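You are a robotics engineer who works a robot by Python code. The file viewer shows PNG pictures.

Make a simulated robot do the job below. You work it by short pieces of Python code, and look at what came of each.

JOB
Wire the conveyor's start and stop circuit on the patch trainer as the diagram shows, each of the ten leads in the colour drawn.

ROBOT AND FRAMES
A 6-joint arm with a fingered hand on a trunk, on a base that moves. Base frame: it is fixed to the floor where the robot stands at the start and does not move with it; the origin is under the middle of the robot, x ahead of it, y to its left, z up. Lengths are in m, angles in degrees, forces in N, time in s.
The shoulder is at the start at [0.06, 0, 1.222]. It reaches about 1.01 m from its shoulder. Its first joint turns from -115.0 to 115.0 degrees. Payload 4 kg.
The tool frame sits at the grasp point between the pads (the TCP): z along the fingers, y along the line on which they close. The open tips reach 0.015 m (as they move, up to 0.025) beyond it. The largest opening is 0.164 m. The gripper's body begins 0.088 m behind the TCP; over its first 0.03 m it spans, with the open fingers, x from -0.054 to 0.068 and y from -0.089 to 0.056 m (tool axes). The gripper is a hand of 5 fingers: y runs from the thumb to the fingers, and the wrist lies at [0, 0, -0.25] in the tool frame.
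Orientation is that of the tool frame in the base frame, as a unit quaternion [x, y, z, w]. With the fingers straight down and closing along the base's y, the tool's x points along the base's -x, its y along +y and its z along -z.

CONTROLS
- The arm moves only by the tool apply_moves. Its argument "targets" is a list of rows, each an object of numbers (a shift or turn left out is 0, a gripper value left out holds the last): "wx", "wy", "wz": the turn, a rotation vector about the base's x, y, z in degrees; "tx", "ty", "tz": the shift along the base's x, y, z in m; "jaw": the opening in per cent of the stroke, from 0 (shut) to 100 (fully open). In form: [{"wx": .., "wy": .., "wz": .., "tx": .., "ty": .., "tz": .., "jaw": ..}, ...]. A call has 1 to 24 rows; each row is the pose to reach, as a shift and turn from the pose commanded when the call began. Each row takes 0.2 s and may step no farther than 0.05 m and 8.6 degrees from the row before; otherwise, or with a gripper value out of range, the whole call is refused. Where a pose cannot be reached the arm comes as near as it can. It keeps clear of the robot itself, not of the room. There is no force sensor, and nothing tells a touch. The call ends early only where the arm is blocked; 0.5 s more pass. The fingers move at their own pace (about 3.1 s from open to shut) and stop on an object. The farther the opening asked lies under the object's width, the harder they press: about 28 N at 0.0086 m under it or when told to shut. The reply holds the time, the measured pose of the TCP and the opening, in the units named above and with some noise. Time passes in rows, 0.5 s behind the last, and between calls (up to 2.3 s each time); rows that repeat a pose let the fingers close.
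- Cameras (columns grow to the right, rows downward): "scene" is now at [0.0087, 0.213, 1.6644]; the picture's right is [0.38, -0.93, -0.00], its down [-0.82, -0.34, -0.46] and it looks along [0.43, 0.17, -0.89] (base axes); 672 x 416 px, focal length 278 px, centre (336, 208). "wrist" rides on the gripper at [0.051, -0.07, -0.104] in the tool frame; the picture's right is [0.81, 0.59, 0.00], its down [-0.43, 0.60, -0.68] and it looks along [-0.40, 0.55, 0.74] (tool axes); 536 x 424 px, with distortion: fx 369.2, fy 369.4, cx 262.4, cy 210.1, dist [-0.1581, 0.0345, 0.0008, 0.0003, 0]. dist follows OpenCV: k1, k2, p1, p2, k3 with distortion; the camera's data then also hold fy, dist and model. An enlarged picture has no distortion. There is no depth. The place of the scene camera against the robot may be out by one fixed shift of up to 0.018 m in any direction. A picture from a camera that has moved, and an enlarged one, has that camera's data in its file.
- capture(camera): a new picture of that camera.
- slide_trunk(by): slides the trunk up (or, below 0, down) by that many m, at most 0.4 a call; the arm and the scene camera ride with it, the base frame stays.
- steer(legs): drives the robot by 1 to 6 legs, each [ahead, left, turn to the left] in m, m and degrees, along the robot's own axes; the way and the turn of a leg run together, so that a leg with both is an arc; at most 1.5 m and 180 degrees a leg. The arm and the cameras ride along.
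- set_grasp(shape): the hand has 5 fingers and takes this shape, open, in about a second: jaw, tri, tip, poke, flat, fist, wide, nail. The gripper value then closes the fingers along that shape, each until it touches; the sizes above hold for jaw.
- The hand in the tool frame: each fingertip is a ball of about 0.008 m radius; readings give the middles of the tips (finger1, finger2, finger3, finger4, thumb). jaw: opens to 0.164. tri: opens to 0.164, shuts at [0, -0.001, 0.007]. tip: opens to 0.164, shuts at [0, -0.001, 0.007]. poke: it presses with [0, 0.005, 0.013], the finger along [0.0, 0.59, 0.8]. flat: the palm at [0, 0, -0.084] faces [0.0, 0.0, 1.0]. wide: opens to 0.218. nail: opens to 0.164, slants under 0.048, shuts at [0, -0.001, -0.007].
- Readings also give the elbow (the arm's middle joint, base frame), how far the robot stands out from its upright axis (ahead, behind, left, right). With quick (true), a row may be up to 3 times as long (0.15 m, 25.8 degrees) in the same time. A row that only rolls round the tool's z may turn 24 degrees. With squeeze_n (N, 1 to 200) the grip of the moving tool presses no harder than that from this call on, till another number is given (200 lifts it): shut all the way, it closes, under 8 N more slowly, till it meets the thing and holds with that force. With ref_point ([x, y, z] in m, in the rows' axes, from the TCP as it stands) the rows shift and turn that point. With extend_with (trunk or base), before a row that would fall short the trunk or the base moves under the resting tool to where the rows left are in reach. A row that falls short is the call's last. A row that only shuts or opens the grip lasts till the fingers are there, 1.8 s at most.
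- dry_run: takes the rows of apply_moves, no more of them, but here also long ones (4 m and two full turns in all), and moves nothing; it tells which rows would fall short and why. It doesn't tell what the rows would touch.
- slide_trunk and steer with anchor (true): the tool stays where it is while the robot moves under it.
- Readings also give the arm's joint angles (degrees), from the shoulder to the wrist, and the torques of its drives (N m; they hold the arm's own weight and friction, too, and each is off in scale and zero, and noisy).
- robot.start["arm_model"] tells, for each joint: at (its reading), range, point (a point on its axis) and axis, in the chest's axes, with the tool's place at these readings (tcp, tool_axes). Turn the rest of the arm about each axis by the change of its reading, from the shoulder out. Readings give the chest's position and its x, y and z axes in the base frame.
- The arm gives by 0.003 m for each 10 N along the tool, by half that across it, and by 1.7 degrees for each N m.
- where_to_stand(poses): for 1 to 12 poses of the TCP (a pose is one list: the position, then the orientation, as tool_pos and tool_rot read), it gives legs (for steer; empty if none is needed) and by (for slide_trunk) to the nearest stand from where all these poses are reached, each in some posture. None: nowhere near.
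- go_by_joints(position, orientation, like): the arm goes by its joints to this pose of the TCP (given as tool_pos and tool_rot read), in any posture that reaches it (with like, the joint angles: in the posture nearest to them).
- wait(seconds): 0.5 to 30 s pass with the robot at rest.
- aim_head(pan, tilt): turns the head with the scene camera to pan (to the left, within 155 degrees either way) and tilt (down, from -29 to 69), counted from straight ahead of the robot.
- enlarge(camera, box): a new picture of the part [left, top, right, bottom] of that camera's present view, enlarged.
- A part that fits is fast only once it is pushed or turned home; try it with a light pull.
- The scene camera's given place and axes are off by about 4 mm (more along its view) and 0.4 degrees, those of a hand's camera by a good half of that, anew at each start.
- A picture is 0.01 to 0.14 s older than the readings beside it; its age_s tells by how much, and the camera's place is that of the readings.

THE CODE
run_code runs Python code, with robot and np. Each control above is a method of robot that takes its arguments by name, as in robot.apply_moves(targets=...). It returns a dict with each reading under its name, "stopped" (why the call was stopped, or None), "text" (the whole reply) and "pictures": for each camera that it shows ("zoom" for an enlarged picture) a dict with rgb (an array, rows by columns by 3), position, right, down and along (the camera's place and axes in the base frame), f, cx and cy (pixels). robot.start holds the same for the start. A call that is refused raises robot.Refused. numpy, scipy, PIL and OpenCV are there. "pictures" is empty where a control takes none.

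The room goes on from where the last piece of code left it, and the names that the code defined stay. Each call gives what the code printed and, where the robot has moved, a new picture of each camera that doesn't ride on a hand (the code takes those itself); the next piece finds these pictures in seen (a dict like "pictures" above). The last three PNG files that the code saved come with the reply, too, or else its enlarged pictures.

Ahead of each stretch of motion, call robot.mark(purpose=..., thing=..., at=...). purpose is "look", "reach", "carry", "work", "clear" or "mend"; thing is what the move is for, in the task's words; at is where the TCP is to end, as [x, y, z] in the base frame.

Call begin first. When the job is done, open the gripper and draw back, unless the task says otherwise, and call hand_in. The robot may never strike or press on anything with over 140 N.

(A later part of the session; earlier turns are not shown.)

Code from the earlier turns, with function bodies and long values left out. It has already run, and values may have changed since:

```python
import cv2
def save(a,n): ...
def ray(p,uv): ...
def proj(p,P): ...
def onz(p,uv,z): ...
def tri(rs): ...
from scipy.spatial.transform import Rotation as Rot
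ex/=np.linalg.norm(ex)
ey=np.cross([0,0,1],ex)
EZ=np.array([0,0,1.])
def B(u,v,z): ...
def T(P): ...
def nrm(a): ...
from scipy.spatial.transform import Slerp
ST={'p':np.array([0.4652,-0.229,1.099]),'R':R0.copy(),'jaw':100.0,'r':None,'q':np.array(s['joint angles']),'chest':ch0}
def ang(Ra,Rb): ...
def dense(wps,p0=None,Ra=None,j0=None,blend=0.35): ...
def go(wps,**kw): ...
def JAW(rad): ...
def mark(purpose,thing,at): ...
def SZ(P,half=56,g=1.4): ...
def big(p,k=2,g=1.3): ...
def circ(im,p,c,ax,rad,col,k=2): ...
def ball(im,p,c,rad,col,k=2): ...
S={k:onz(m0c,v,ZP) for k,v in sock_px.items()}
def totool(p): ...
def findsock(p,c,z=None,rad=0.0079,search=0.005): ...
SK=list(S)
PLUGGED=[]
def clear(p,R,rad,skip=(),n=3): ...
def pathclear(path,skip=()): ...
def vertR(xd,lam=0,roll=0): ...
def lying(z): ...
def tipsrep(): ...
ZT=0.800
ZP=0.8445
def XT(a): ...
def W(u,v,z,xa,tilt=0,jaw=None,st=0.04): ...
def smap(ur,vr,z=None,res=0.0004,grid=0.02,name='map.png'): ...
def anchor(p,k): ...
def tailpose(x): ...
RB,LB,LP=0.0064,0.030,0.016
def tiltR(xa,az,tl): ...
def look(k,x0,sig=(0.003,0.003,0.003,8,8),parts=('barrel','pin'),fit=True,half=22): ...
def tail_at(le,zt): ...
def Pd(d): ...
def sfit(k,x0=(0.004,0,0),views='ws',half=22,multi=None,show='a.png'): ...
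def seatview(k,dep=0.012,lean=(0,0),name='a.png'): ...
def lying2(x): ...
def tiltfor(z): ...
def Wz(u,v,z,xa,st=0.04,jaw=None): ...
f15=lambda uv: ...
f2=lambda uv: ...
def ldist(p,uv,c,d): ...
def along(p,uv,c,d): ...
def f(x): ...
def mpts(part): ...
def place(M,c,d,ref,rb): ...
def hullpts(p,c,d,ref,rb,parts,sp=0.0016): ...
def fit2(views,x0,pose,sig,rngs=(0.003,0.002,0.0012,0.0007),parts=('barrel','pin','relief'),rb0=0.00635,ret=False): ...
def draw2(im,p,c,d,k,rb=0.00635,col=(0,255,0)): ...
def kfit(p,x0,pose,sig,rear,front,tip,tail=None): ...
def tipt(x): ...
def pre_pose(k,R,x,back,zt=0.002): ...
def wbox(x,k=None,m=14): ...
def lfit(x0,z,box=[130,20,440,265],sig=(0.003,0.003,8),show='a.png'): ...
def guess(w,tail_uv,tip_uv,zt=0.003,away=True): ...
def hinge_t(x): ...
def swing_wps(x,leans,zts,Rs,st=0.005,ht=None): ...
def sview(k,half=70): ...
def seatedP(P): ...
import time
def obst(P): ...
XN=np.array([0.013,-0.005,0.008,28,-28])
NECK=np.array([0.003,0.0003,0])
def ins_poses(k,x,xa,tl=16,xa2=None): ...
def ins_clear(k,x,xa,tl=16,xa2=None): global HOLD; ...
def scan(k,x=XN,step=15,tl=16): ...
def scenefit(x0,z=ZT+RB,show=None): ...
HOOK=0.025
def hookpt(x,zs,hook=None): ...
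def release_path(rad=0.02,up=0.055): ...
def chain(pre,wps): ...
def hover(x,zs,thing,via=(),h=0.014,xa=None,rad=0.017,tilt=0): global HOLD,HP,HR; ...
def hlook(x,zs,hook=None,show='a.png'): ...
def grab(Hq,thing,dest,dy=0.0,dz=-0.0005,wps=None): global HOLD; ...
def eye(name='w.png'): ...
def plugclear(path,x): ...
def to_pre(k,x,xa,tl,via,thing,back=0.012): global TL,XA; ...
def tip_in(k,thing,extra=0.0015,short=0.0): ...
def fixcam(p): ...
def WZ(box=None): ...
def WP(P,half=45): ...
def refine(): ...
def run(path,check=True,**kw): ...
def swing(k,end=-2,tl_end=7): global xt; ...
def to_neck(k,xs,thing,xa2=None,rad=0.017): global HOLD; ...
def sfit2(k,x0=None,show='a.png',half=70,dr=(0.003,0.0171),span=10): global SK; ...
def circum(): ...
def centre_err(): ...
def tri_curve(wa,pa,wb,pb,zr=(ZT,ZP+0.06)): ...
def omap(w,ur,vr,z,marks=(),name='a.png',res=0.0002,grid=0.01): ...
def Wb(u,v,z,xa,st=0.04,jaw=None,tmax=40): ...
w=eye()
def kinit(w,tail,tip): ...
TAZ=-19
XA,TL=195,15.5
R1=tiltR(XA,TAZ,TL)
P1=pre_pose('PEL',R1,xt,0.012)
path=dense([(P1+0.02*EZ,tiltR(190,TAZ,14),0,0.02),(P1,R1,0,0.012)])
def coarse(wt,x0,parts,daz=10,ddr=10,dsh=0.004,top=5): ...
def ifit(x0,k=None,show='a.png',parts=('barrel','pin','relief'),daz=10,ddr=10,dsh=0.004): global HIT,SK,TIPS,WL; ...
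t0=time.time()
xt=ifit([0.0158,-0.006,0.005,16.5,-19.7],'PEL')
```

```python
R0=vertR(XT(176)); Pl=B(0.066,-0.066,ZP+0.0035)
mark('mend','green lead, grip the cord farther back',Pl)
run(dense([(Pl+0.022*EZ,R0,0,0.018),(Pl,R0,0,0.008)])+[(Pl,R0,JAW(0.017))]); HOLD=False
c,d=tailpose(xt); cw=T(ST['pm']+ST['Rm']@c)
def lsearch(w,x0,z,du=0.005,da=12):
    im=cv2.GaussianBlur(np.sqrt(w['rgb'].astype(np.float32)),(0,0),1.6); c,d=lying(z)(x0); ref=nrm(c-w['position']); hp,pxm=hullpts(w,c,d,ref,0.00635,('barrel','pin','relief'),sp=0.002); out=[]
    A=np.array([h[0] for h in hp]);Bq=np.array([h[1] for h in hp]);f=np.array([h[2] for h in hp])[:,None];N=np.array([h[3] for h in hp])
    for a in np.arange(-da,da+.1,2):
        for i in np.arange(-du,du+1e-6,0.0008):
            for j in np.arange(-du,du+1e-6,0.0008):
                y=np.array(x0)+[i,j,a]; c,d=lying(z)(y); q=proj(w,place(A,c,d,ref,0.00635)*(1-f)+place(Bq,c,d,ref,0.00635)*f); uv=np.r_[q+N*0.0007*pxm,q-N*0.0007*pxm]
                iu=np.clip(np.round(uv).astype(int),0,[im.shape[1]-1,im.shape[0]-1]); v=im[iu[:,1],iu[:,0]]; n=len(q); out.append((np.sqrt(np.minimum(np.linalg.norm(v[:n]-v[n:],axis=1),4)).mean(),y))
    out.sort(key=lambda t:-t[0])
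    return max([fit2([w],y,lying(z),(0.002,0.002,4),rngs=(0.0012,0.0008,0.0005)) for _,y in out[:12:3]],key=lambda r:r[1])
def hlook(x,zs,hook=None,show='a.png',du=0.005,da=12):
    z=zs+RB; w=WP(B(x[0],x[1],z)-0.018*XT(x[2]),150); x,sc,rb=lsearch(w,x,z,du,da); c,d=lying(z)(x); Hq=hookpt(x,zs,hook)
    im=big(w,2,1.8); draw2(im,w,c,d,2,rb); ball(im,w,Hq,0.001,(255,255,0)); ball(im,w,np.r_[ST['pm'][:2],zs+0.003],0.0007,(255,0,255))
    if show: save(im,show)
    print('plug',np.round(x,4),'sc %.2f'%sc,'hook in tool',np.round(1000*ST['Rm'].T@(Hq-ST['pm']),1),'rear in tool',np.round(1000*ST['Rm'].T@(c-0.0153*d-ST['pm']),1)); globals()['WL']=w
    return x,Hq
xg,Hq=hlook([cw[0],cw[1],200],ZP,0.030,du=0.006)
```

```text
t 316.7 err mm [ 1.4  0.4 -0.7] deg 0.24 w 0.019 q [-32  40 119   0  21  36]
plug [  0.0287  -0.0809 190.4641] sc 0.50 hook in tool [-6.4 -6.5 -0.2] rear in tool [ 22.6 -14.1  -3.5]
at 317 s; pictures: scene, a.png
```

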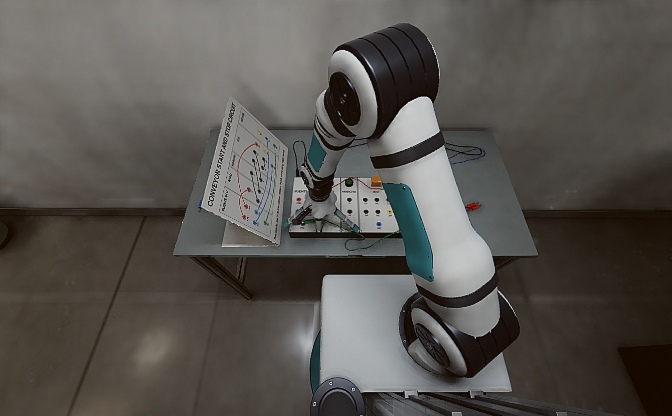

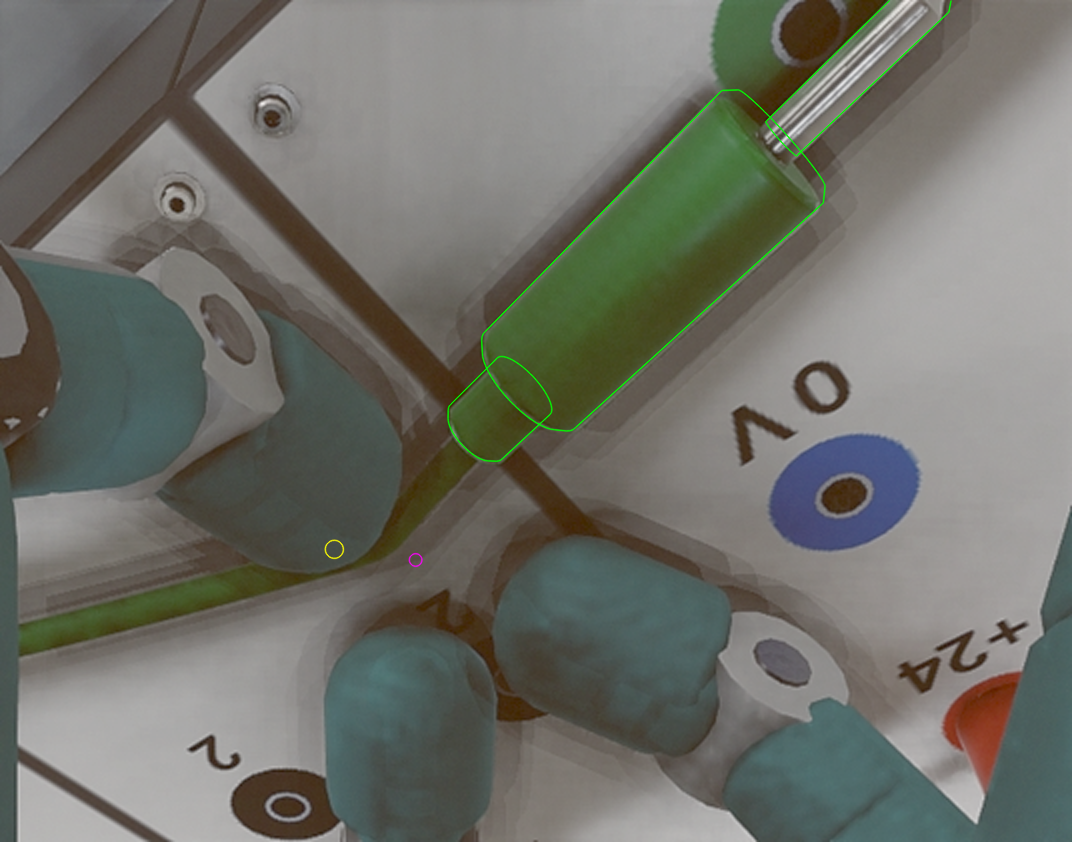

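```python
n1=onz(WL,f2((368,556)),ZP+0.0025); n2=onz(WL,f2((150,607)),ZP+0.002); print(1000*ST['Rm'].T@(n1-ST['pm']),1000*ST['Rm'].T@(n2-ST['pm']))
Hq=n1+0.0045*nrm(n2-n1); Hq[2]=ZP+0.003; off=ST['p']-ST['pm']; off[2]=0; R0=vertR(XT(172)); p0=Hq+off
mark('reach','green lead, cord behind the second plug',p0)
run(dense([(p0,R0,None,0.005)])+[(p0,R0,0)],squeeze_n=5); HOLD=True; tipsrep()
mark('carry','green lead, second plug',S['PEL']+0.06*EZ)
go([(p0+0.012*EZ,R0,0,0.006),(p0+0.04*EZ,R0,0,0.016),(B(0.058,-0.066,ZP+0.085),tiltR(184,-22,12),0,0.02)])
w=eye(); xt=ifit([0.019,-0.007,0.010,28,-24],daz=16,ddr=15,dsh=0.006)
```

```text
[-4.2227 -3.1639  0.3394] [-29.7445 -11.5113   0.7847]
t 318.7 err mm [1.6 1.8 0.4] deg 0.12 w 0.0 q [-32  40 120   0  20  40]
tips r [116.4   6.4   8.1 118.7   9.1] az [ -17.9   41.2  138.  -162.1  -86.9] z [ -9.   -4.2  -4.4 -11.   -4.6] tcp [ 0.0757 -0.0693  0.8479] tq [-1.03, -22.99, -0.24, -2.36]
t 321.4 err mm [-0.2  1.  -0.4] deg 0.32 w 0.0 q [-40  31 119 -20  35  54]
tail [15.  -4.2  2.8] droop,az [ 40.2 -14.8] sc 0.22 rb 6.32 lean 38.0 dir -163
at 321 s; pictures: scene, w.png, a.png
```

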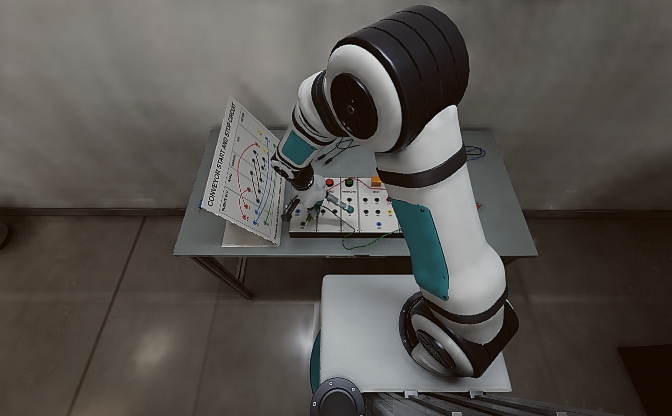

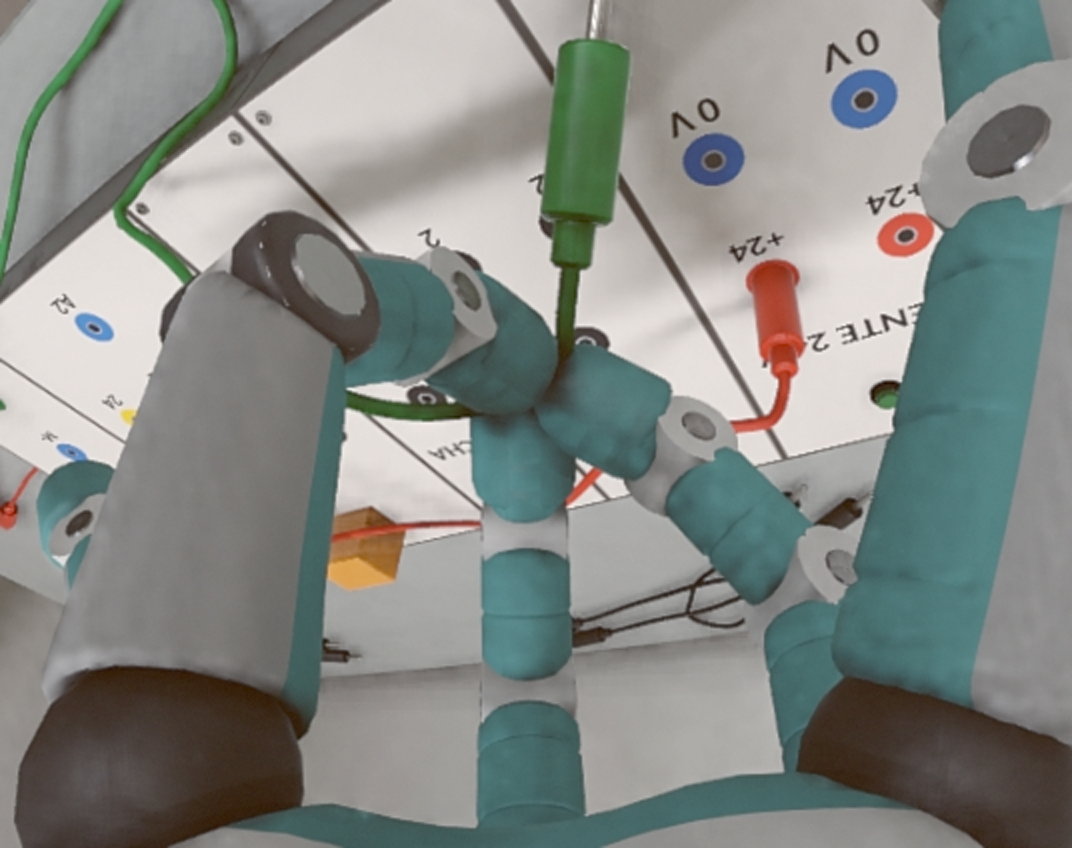

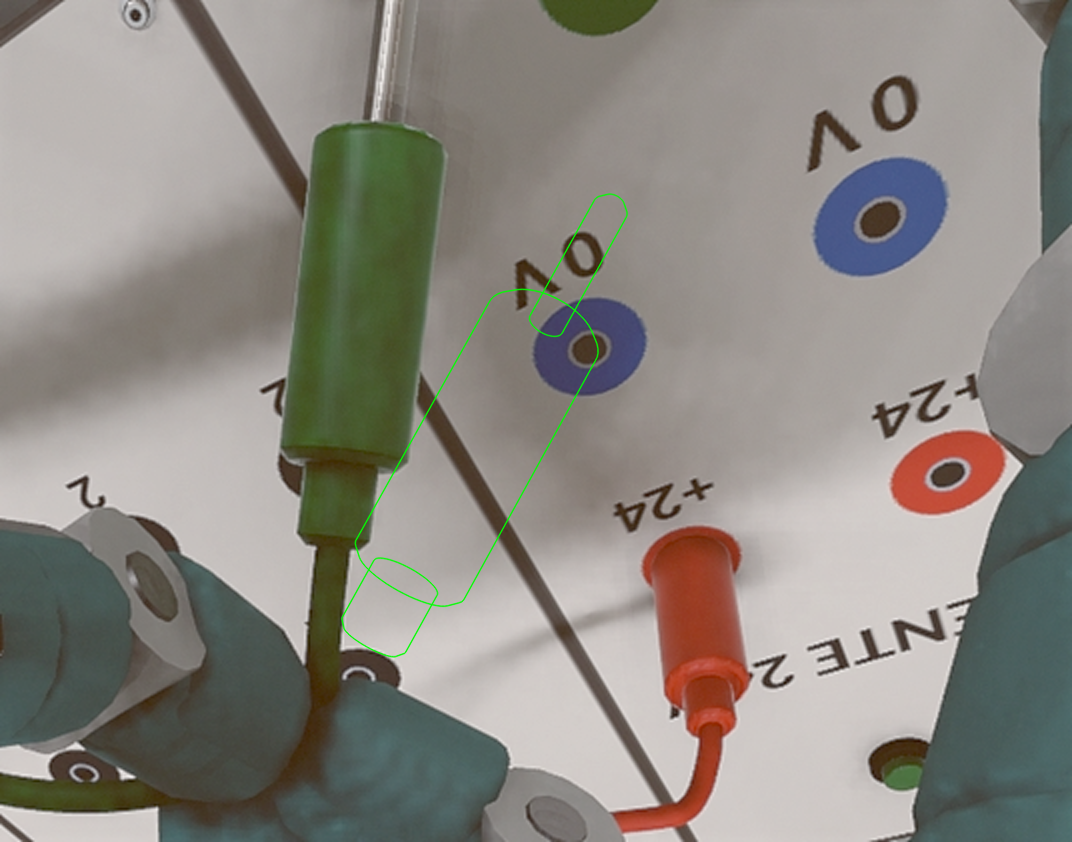

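```python
best=[]
for zt in(0.006,0.011,0.016):
    g=guess(w,f2((571,264)),f2((606,-45)),zt); best.append(g); print(np.round(g,4))
xt=ifit(best[1],daz=5,ddr=10,dsh=0.003)
```

```text
[  0.0178  -0.0147   0.006   34.2485 -46.5153]
[  0.0163  -0.0121   0.011   28.3165 -47.4019]
[  0.0148  -0.0094   0.016   19.7353 -48.525 ]
tail [ 16.3 -12.8   9. ] droop,az [ 34.4 -45.9] sc 0.48 rb 6.38 lean 44.8 dir -126
at 321 s; pictures: a.png
```

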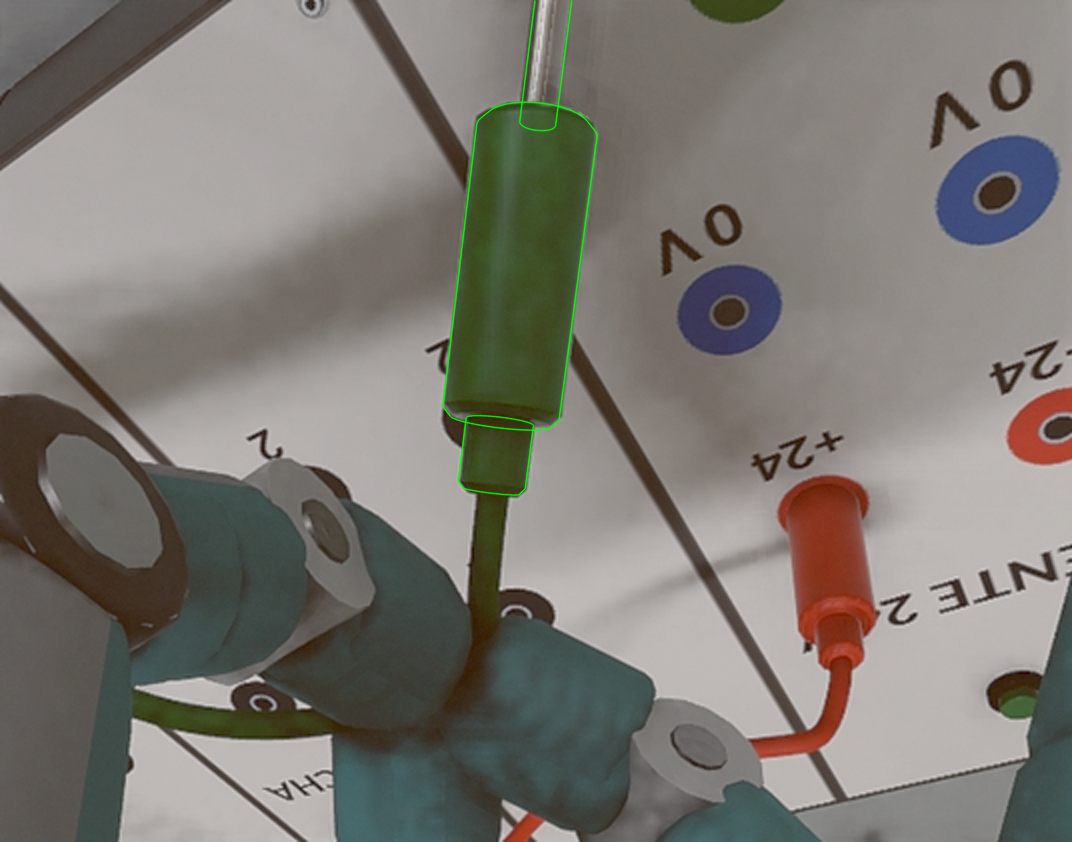

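```python
TAZ=-46; XA,TL=178,19; print(ins_clear('PEL',xt,XA,TL)); R1=tiltR(XA,TAZ,TL); P1=pre_pose('PEL',R1,xt,0.010)
path=dense([(P1+0.008*EZ,R1,0,0.016),(P1,R1,0,0.008)]); print(pathclear(path),plugclear(path,xt))
mark('carry','green lead, second plug',P1); run(path)
xt=ifit(xt,'PEL',daz=6,ddr=5,dsh=0.003)
anchor(WZ(),'0VR'); s=SZ(S['PEL']+0.015*EZ,18); sa=anchor(s,'PEL'); im=big(sa,1.5,1.7); ball(im,sa,TIPS-SK+S['PEL'],0.002,(0,255,0),1.5); save(im,'s.png')
```

```text
((0.0072, 'card', 'tip-18', 6), 29)
[((0.0275, 'box', 'tip-18'), 2), ((0.0347, 'box', 'tip-18'), 1)] [(0.0087, 'box', 2), (0.016, 'box', 1)]
t 322.5 err mm [ 0.3  0.2 -0.2] deg 0.21 w 0.0 q [-45  34 119 -36  33  79]
tail [ 15.8 -12.2  10.4] droop,az [ 28.3 -48.5] sc 0.46 rb 6.41 lean 42.7 dir -133
 sock off [-0.8 -0.5] r 8.29 ok 0.31 | tip-sock [-2.4 -6.8 13. ] ray hit-sock [ 0.9 -1.6] tcp-sock [34.7 27.4 67.5]
sock 0VR [-0.9 -0.7] r 7.93 e 0.09 ok 1.00
sock PEL [ 0.3 -0.6] r 8.07 e 0.05 ok 0.67
at 323 s; pictures: scene, a.png, s.png
```

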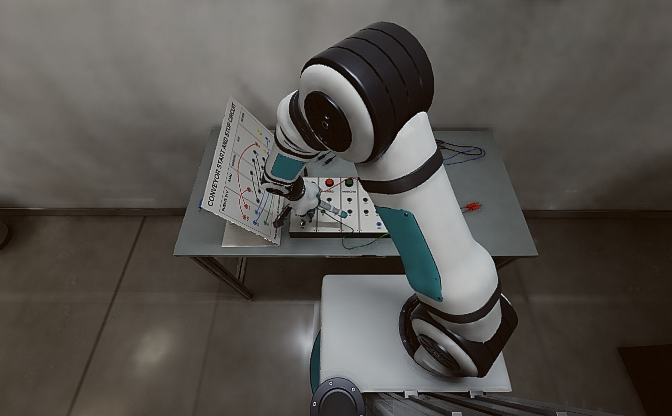

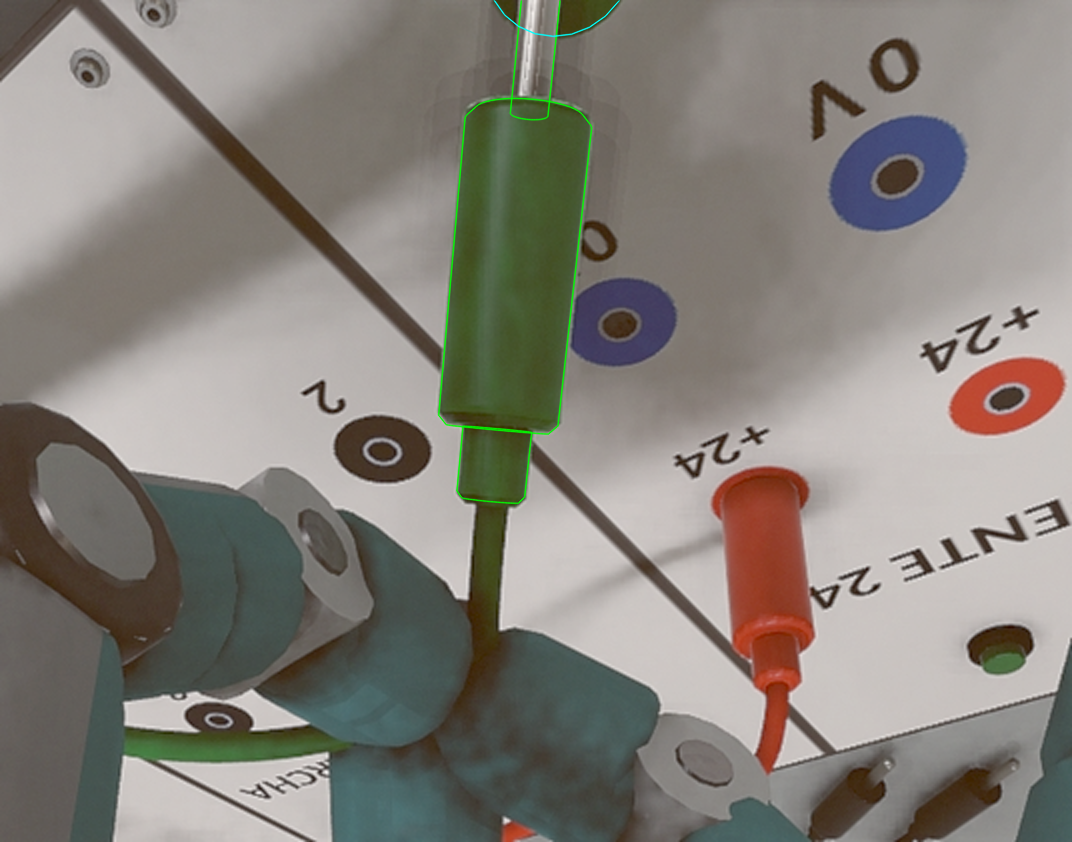

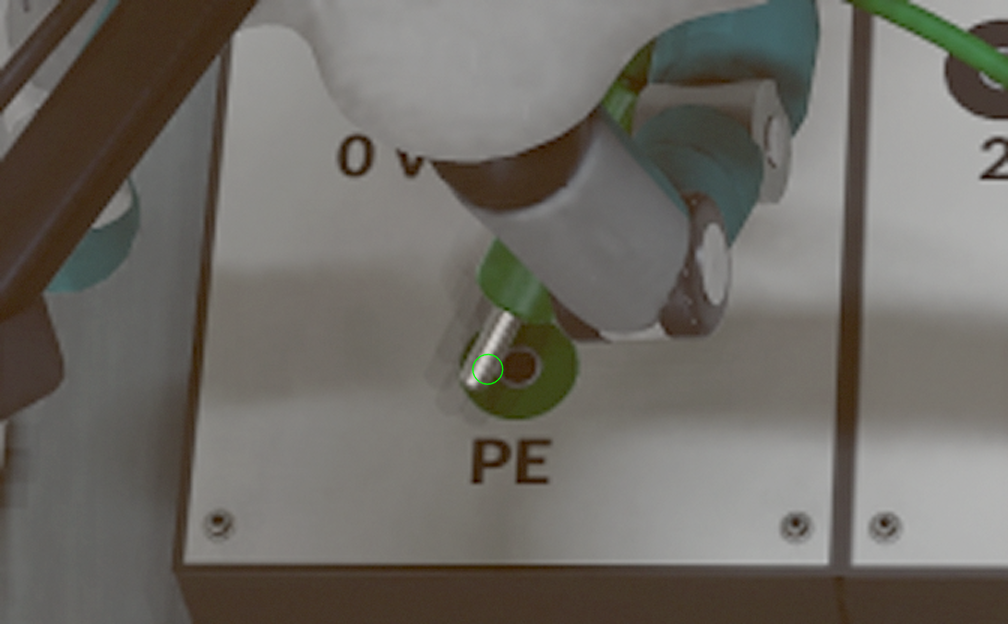

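```python
def tri_tip(sa,uv15):
    global TIPS
    o=np.array(WL['position']); sh=SK-S[KCUR]; so,sd=ray(sa,f15(uv15)); so=so+sh; wd=nrm(TIPS-o); P,rs=tri([(o,wd),(so,sd)]); P=so+((P-so)@sd)*sd
    print('tip-sock',np.round(1000*(T(P)-T(SK)),1),'was',np.round(1000*(T(TIPS)-T(SK)),1),'miss %.1f'%(2000*rs[0])); TIPS=P
KCUR='PEL'; tri_tip(sa,(477,373))
tip_in('PEL','green plug into the left PE socket',extra=0.001)
xt=ifit(xt,'PEL',daz=5,ddr=5,dsh=0.003)
s=SZ(S['PEL']+0.015*EZ,18); sa=anchor(s,'PEL'); im=big(sa,1.5,1.7); save(im,'s.png')
```

```text
tip-sock [-3.4 -8.9 15.9] was [-2.4 -6.8 13. ] miss 0.7
move [  3.7   9.3 -15.3]
t 324.0 err mm [ 1.8 -0.1 -0.8] deg 0.23 w 0.0 q [-44  36 118 -38  32  80]
tail [ 15.8 -12.2  10.4] droop,az [ 24.9 -49.3] sc 0.49 rb 6.33 lean 46.1 dir -132
 sock off [-6.1 -2.6] r 11.19 ok 0.22 | tip-sock [ 7.   2.3 -0.8] ray hit-sock [6.3 1.2] tcp-sock [45.1 38.5 51.5]
sock PEL [ 0.4 -0.6] r 8.08 e 0.05 ok 0.76
at 329 s; pictures: scene, a.png, s.png
```

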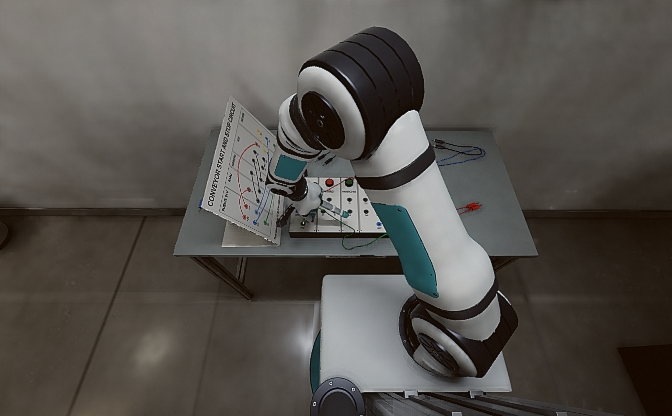

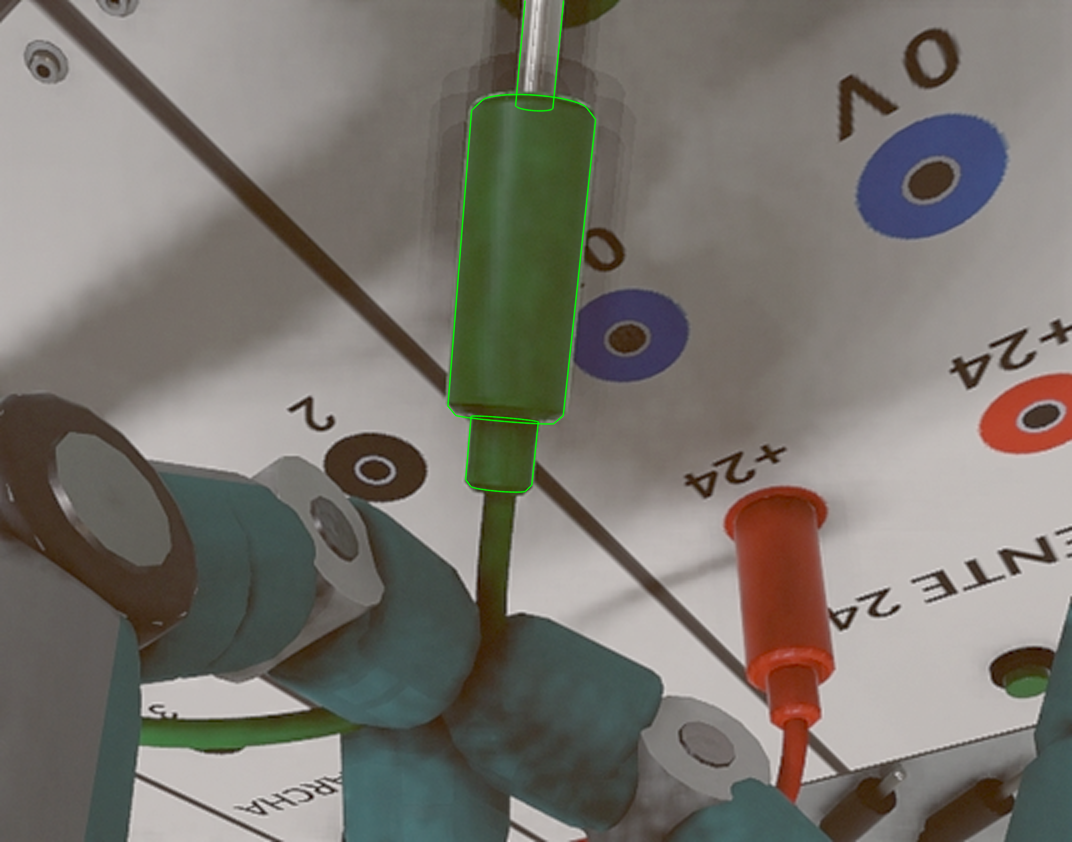

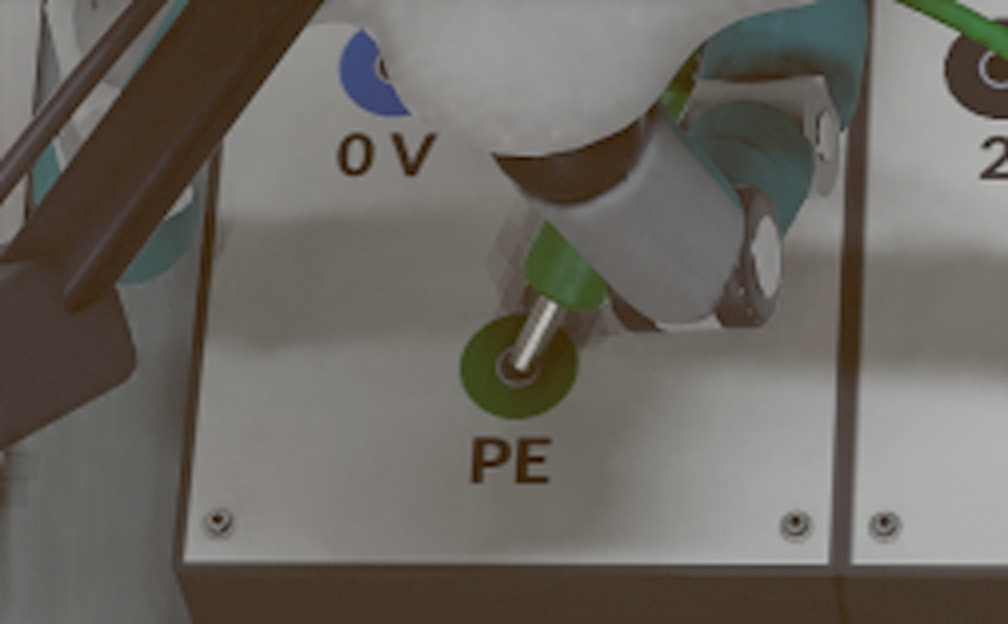

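```python
def locate(k,w=None):
    w=WZ() if w is None else w; o=[]
    for n in sorted(S,key=lambda n:np.linalg.norm(S[n]-S[k]))[:7]:
        uv=proj(w,S[n])
        if n in PLUGGED or not(22<uv[0]<514 and 22<uv[1]<402) or (S[n]-w['position'])@w['along']<0.05: continue
        P,rad,e,ok=findsock(w,S[n],search=0.004)
        if ok>0.6 and abs(rad-0.008)<0.00025 and e<0.00012: o.append((P-S[n],1/(0.02+np.linalg.norm(S[n]-S[k]))**2)); print(' ',n,np.round(1000*(T(P)-T(S[n]))[:2],1))
    return S[k]+np.average([a for a,_ in o],0,[b for _,b in o])
SK=locate('PEL'); print(np.round(1000*(T(TIPS)-T(SK)),1))
TAZ=-48; swing('PEL',end=0)
xs=sfit2('PEL')
```

```text
0VR [-1.  -1.1]
  0VL [-0.4 -1.2]
  2L [-1.6 -1.3]
  +24L [-0.3 -1.8]
[ 1.7  0.9 -0.8]
[[-4.6, -4.3, 3.1], [-8.1, -8.2, 4.9], [-11.9, -12.4, 5.5], [-16.0, -17.0, 4.9], [-20.2, -21.7, 3.1]]
t 333.6 err mm [ 0.1  0.2 -0.8] deg 0.28 w 0.0 q [-41  34 118 -15  28  57]
depth 5.7 lean [-1.2 -2.7] sc 1.32 r 8.00 ok 0.69 | rear-sock [ 0.9  2.1 40.3] tcp-sock [18.7 14.5 54.6] neck in tool [ 18.  -13.8   8. ]
at 334 s; pictures: scene, a.png
```

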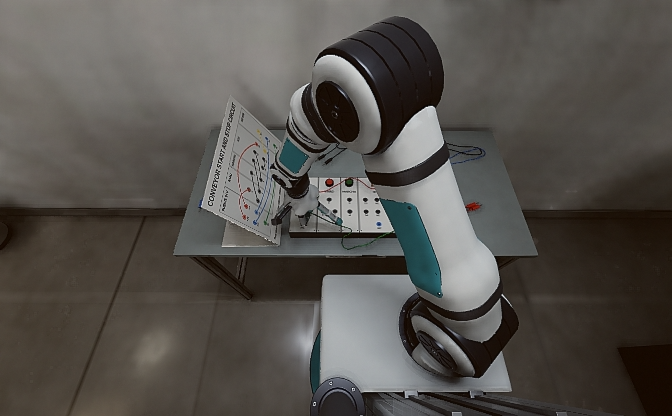

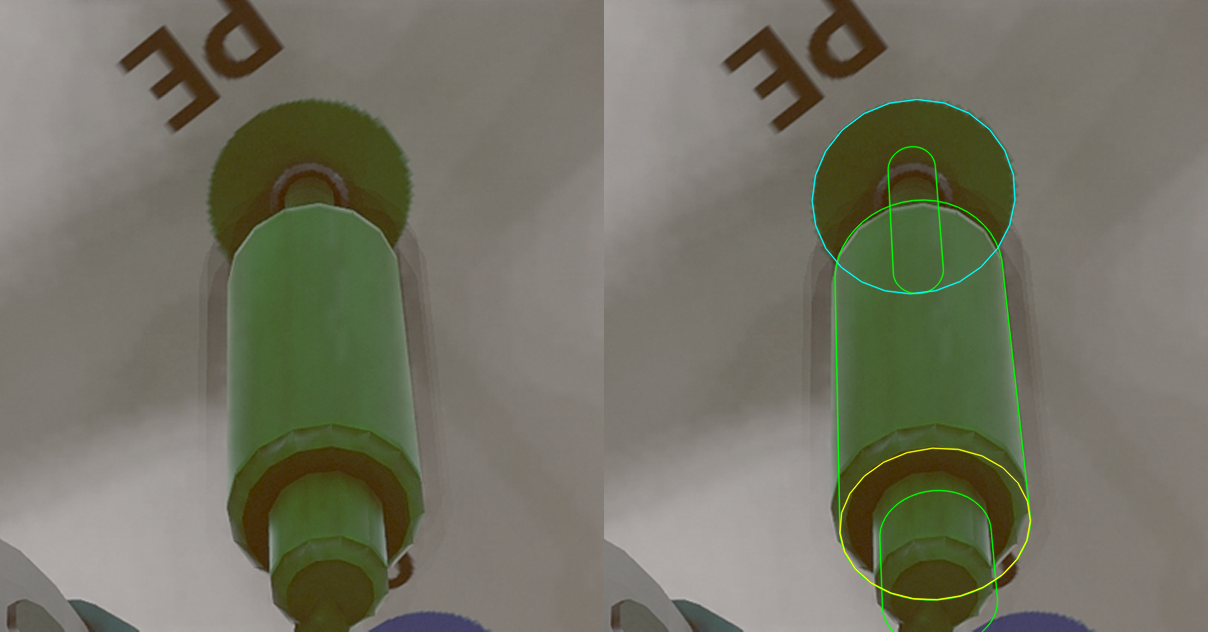

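```python
def to_neck(k,xs,thing,xa2=None,rad=0.018,over=0.003):
    global HOLD
    Rv=vertR(XT(XA if xa2 is None else xa2)); off=ST['p']-ST['pm']; off[2]=0; zr=0.046-xs[0]
    h=nrm((SK-ST['pm'])*[1,1,0]); Pn=SK+off+(zr+0.0045)*EZ+over*h; p0=ST['p'].copy(); R0=ST['R'].copy(); L=np.linalg.norm((Pn-p0)*[1,1,0]); sl=Slerp([0,1],Rot.from_matrix([R0,Rv]))
    n=max(5,int(np.ceil(ang(R0,Rv)/7))+1); path=[]
    for i in range(1,n+1):
        f=i/n; g=max(0,(i-1.3)/(n-1.3)); p=p0+(Pn-p0)*[g,g,f]; path.append((p,sl(f).as_matrix(),JAW(rad)))
    mark('reach',thing,Pn); run(path); HOLD=False
xs=np.array([0.0045,0,0]); print(clear(S['PEL']+0.035*EZ,vertR(XT(188)),0.018))
to_neck('PEL',xs,'green plug in the left PE socket, by its neck',xa2=188)
xs=sfit2('PEL',dr=(0.002,0.008))
```

```text
[(0.02, 'box', 'tip54'), (0.0219, 'card', 'tip-18'), (0.0426, 'plug +24R', 'f126')]
t 335.1 err mm [-0.3 -1.2 -1.5] deg 0.23 w 0.0205 q [-41  36 117   0  27  33]
depth 2.3 lean [5.3 4.6] sc 1.23 r 7.93 ok 0.61 | rear-sock [-4.3 -3.7 43.3] tcp-sock [-2.6 -2.3 44.5] neck in tool [ 2.3 -1.4 -2.5]
at 335 s; pictures: scene, a.png
```

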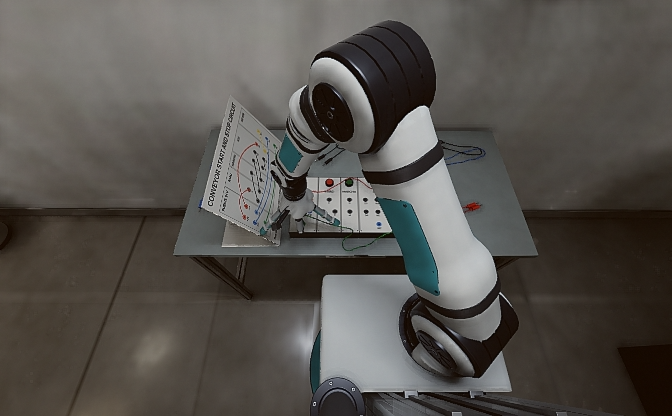

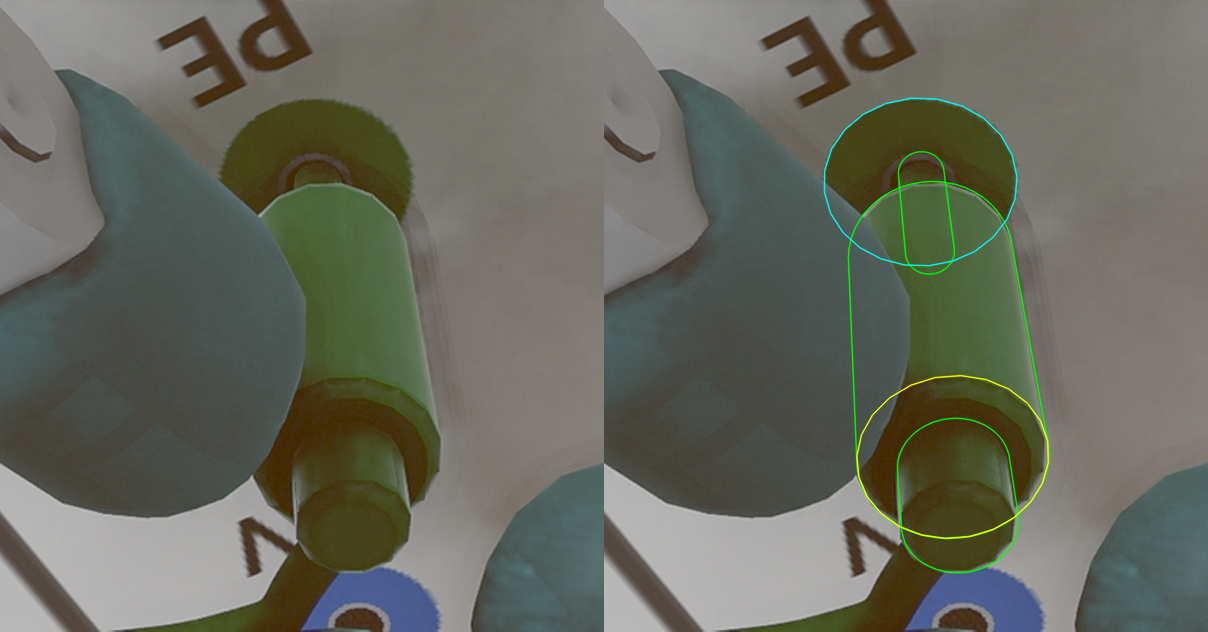

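```python
def close_neck():
    global HOLD
    R0=ST['R'].copy(); p0=ST['p']+ST['Rm']@np.r_[NK[:2]+[0.0003,0],0]; p0[2]+=np.clip(REAR[2]+0.003-(ST['pm'][2]-ZP),-0.004,0.004)
    run([(p0,R0,ST['jaw']),(p0,R0,0)] if np.linalg.norm(p0-ST['p'])<0.005 else dense([(p0,R0,None,0.005)])+[(p0,R0,0)],squeeze_n=15); HOLD=True
def push(k,thing,zc=0.0288):
    global SK
    try:
        w,P,rad,ok=sview(k)
        if ok>0.4 and abs(rad-0.008)<0.0004: SK=P
    except Exception: pass
    e=centre_err(); p0=ST['p'].copy(); p1=p0-e; p2=p1.copy(); p2[2]=ZP+zc; mark('work',thing,p2+0.0055*EZ)
    go([(p1-0.0015*EZ,ST['R'],0,0.0035),(p2,ST['R'],0,0.0035)])
close_neck(); tipsrep()
w=WP(S['PEL']+0.02*EZ,70); save(big(w,1.3,1.8),'b.png')
c,r_,z_=circum(); print(c,r_)
if r_<0.0125 and np.linalg.norm(c)<0.004:
    push('PEL','green plug into the left PE socket'); xs=sfit2('PEL',dr=(0.008,0.0171),span=4); e=centre_err()
```

```text
t 336.6 err mm [ 1.1 -0.2 -0.4] deg 0.29 w 0.0 q [-41  35 117   0  27  34]
tips r [117.8   9.    7.6 115.7   8.7] az [ -17.8   48.2  127.  -161.6  -92.6] z [-10.1  -5.8  -5.9  -8.3  -6.1] tcp [ 0.0031 -0.0917  0.8919] tq [-0.91, -25.96, -0.28, -4.96]
[ 0.0011 -0.0003  0.    ] 0.008544350748489466
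cup [ 1.1 -0.3] r 8.5 z -5.9 off socket [-5.2 -4.7] height 47.4
t 338.5 err mm [ 0.5 -0.2  6. ] deg 0.26 w 0.0001 q [-40  37 117   0  26  33]
depth 14.8 lean [1.6 1.4] sc 1.00 r 8.01 ok 0.69 | rear-sock [-1.  -0.8 31.2] tcp-sock [ 0.9  0.8 34.8] neck in tool [ 2.2 -1.4 -0.1]
cup [0.2 1. ] r 8.4 z -7.3 off socket [0.5 1.8] height 34.8
at 339 s; pictures: scene, b.png, a.png
```

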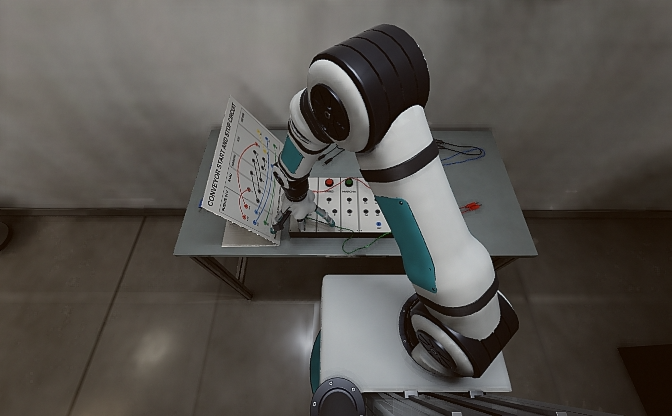

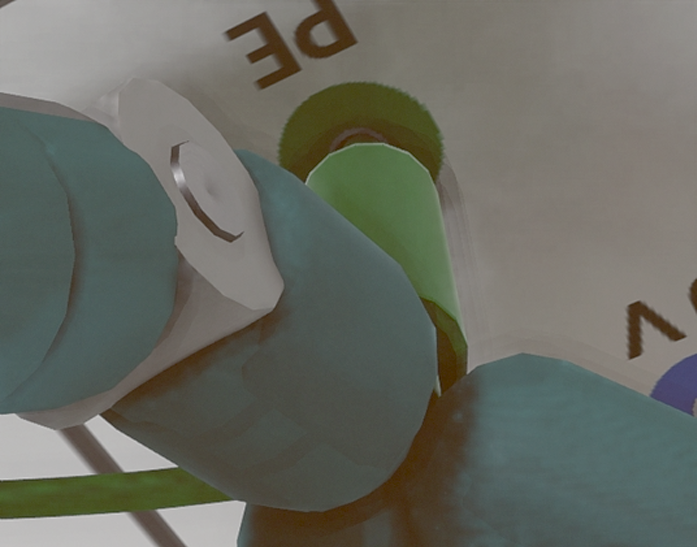

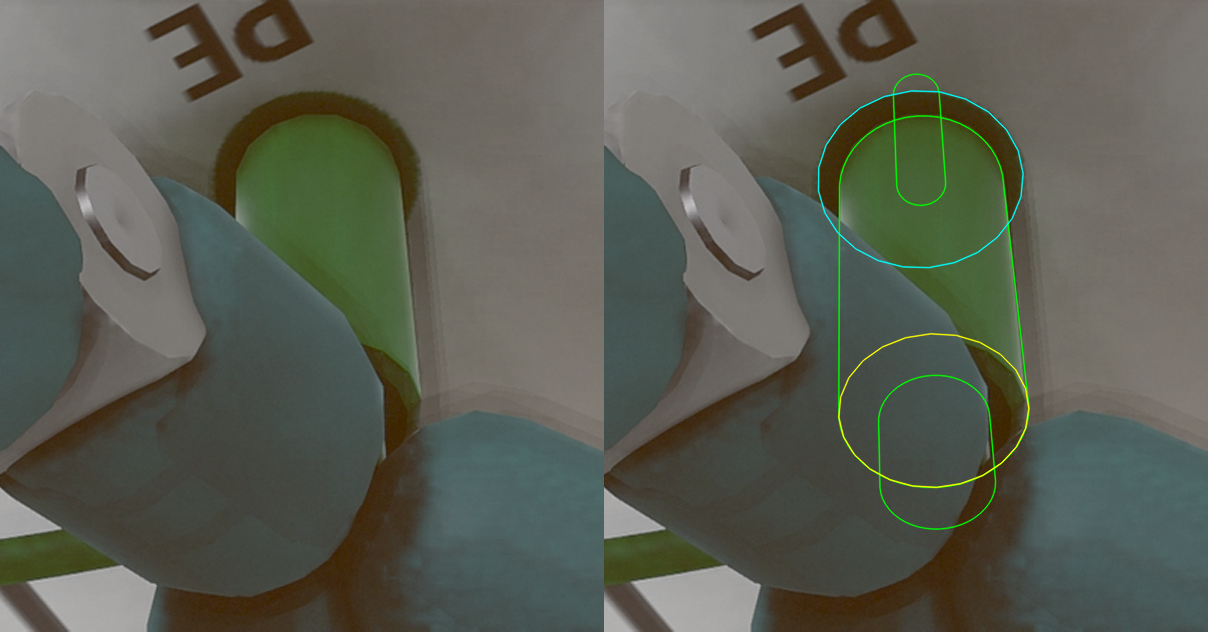

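```python
PLUGGED.append('PEL')
pre=release_path(); p0=pre[-1][0]; HOLD=False
mark('clear','green plug in the left PE socket',B(0.2,0.02,0.98))
path=chain(pre,[(p0+0.02*EZ+0.002*ex,ST['R'],None,0.012),(p0+0.06*EZ+0.015*ex,vertR(XT(195)),None,0.025),W(0.26,0.05,0.98,260,0,JAW(0.017),0.045)]); print(len(path),pathclear(path[3:]))
run(path)
m=smap((-0.08,0.36),(0.10,0.39),z=ZT+0.003,res=0.0004)
w=eye()
```

```text
15 [((0.0087, 'plug PEL', 'tip270'), 0), ((0.0185, 'plug PEL', 'tip54'), 1)]
t 342.0 err mm [ 1.8 -2.4 -0.3] deg 0.33 w 0.0189 q [ -5  27 113   0  40 -75]
at 342 s; pictures: scene, map.png, w.png
```

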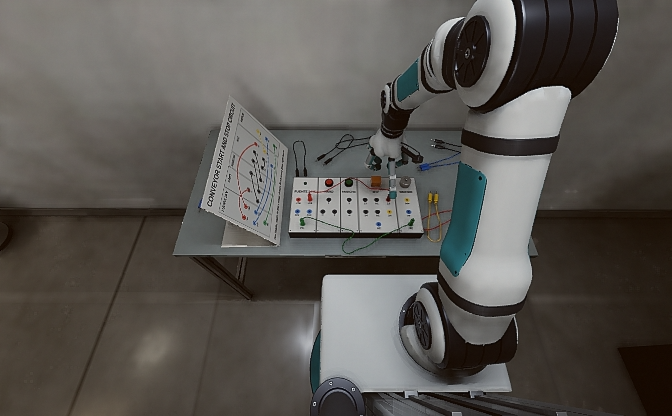

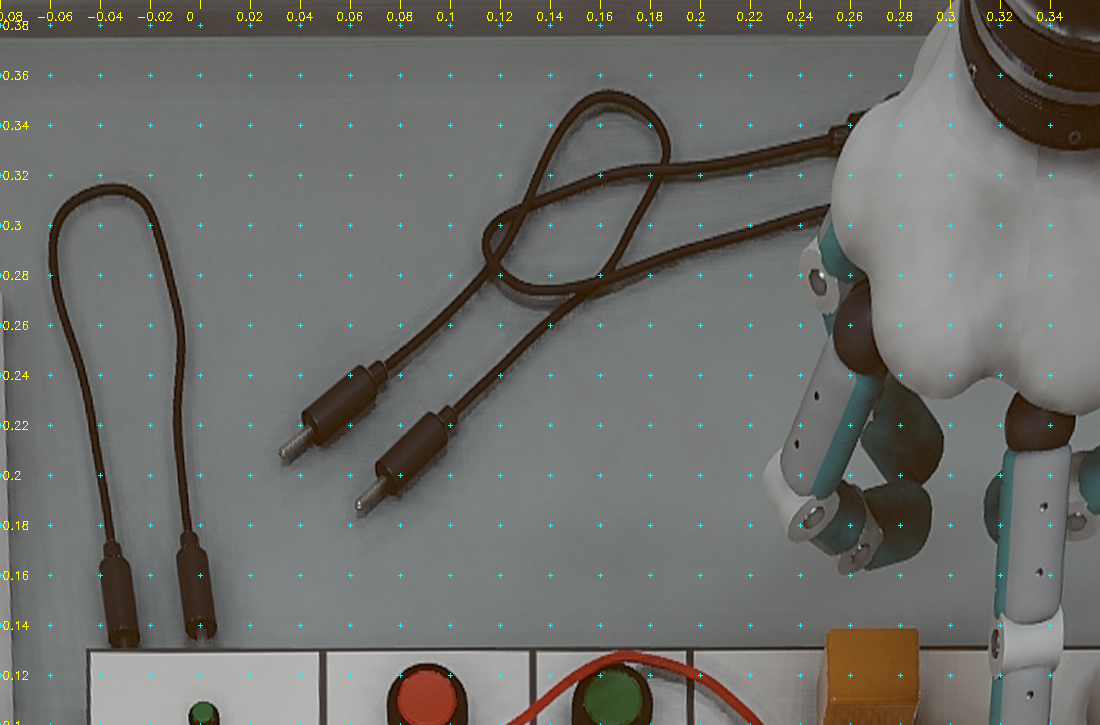

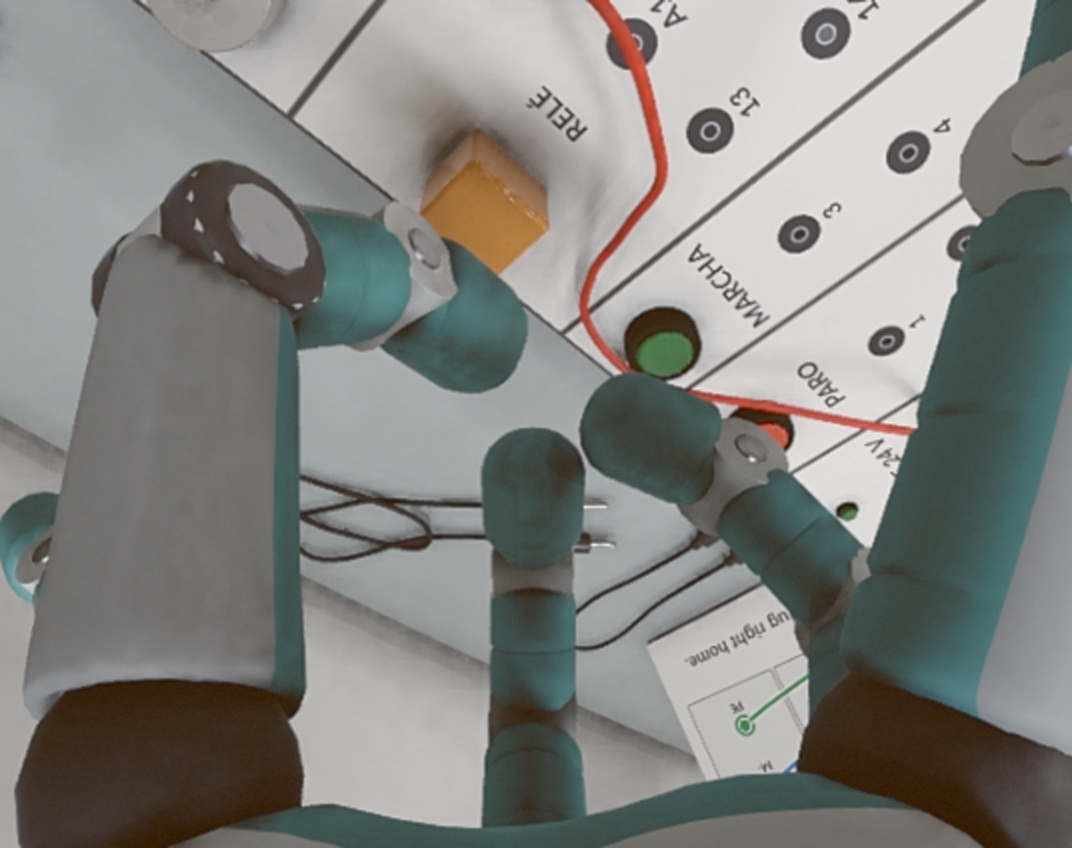

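```python
m=robot.capture(camera='scene')['pictures']['scene']
save(big(m,2,1.2),'s.png')
print(HOOK,XN,NECK,RB,LB)
```

```text
0.025 [  0.013  -0.005   0.008  28.    -28.   ] [0.003  0.0003 0.    ] 0.0064 0.03
at 342 s; pictures: s.png
```

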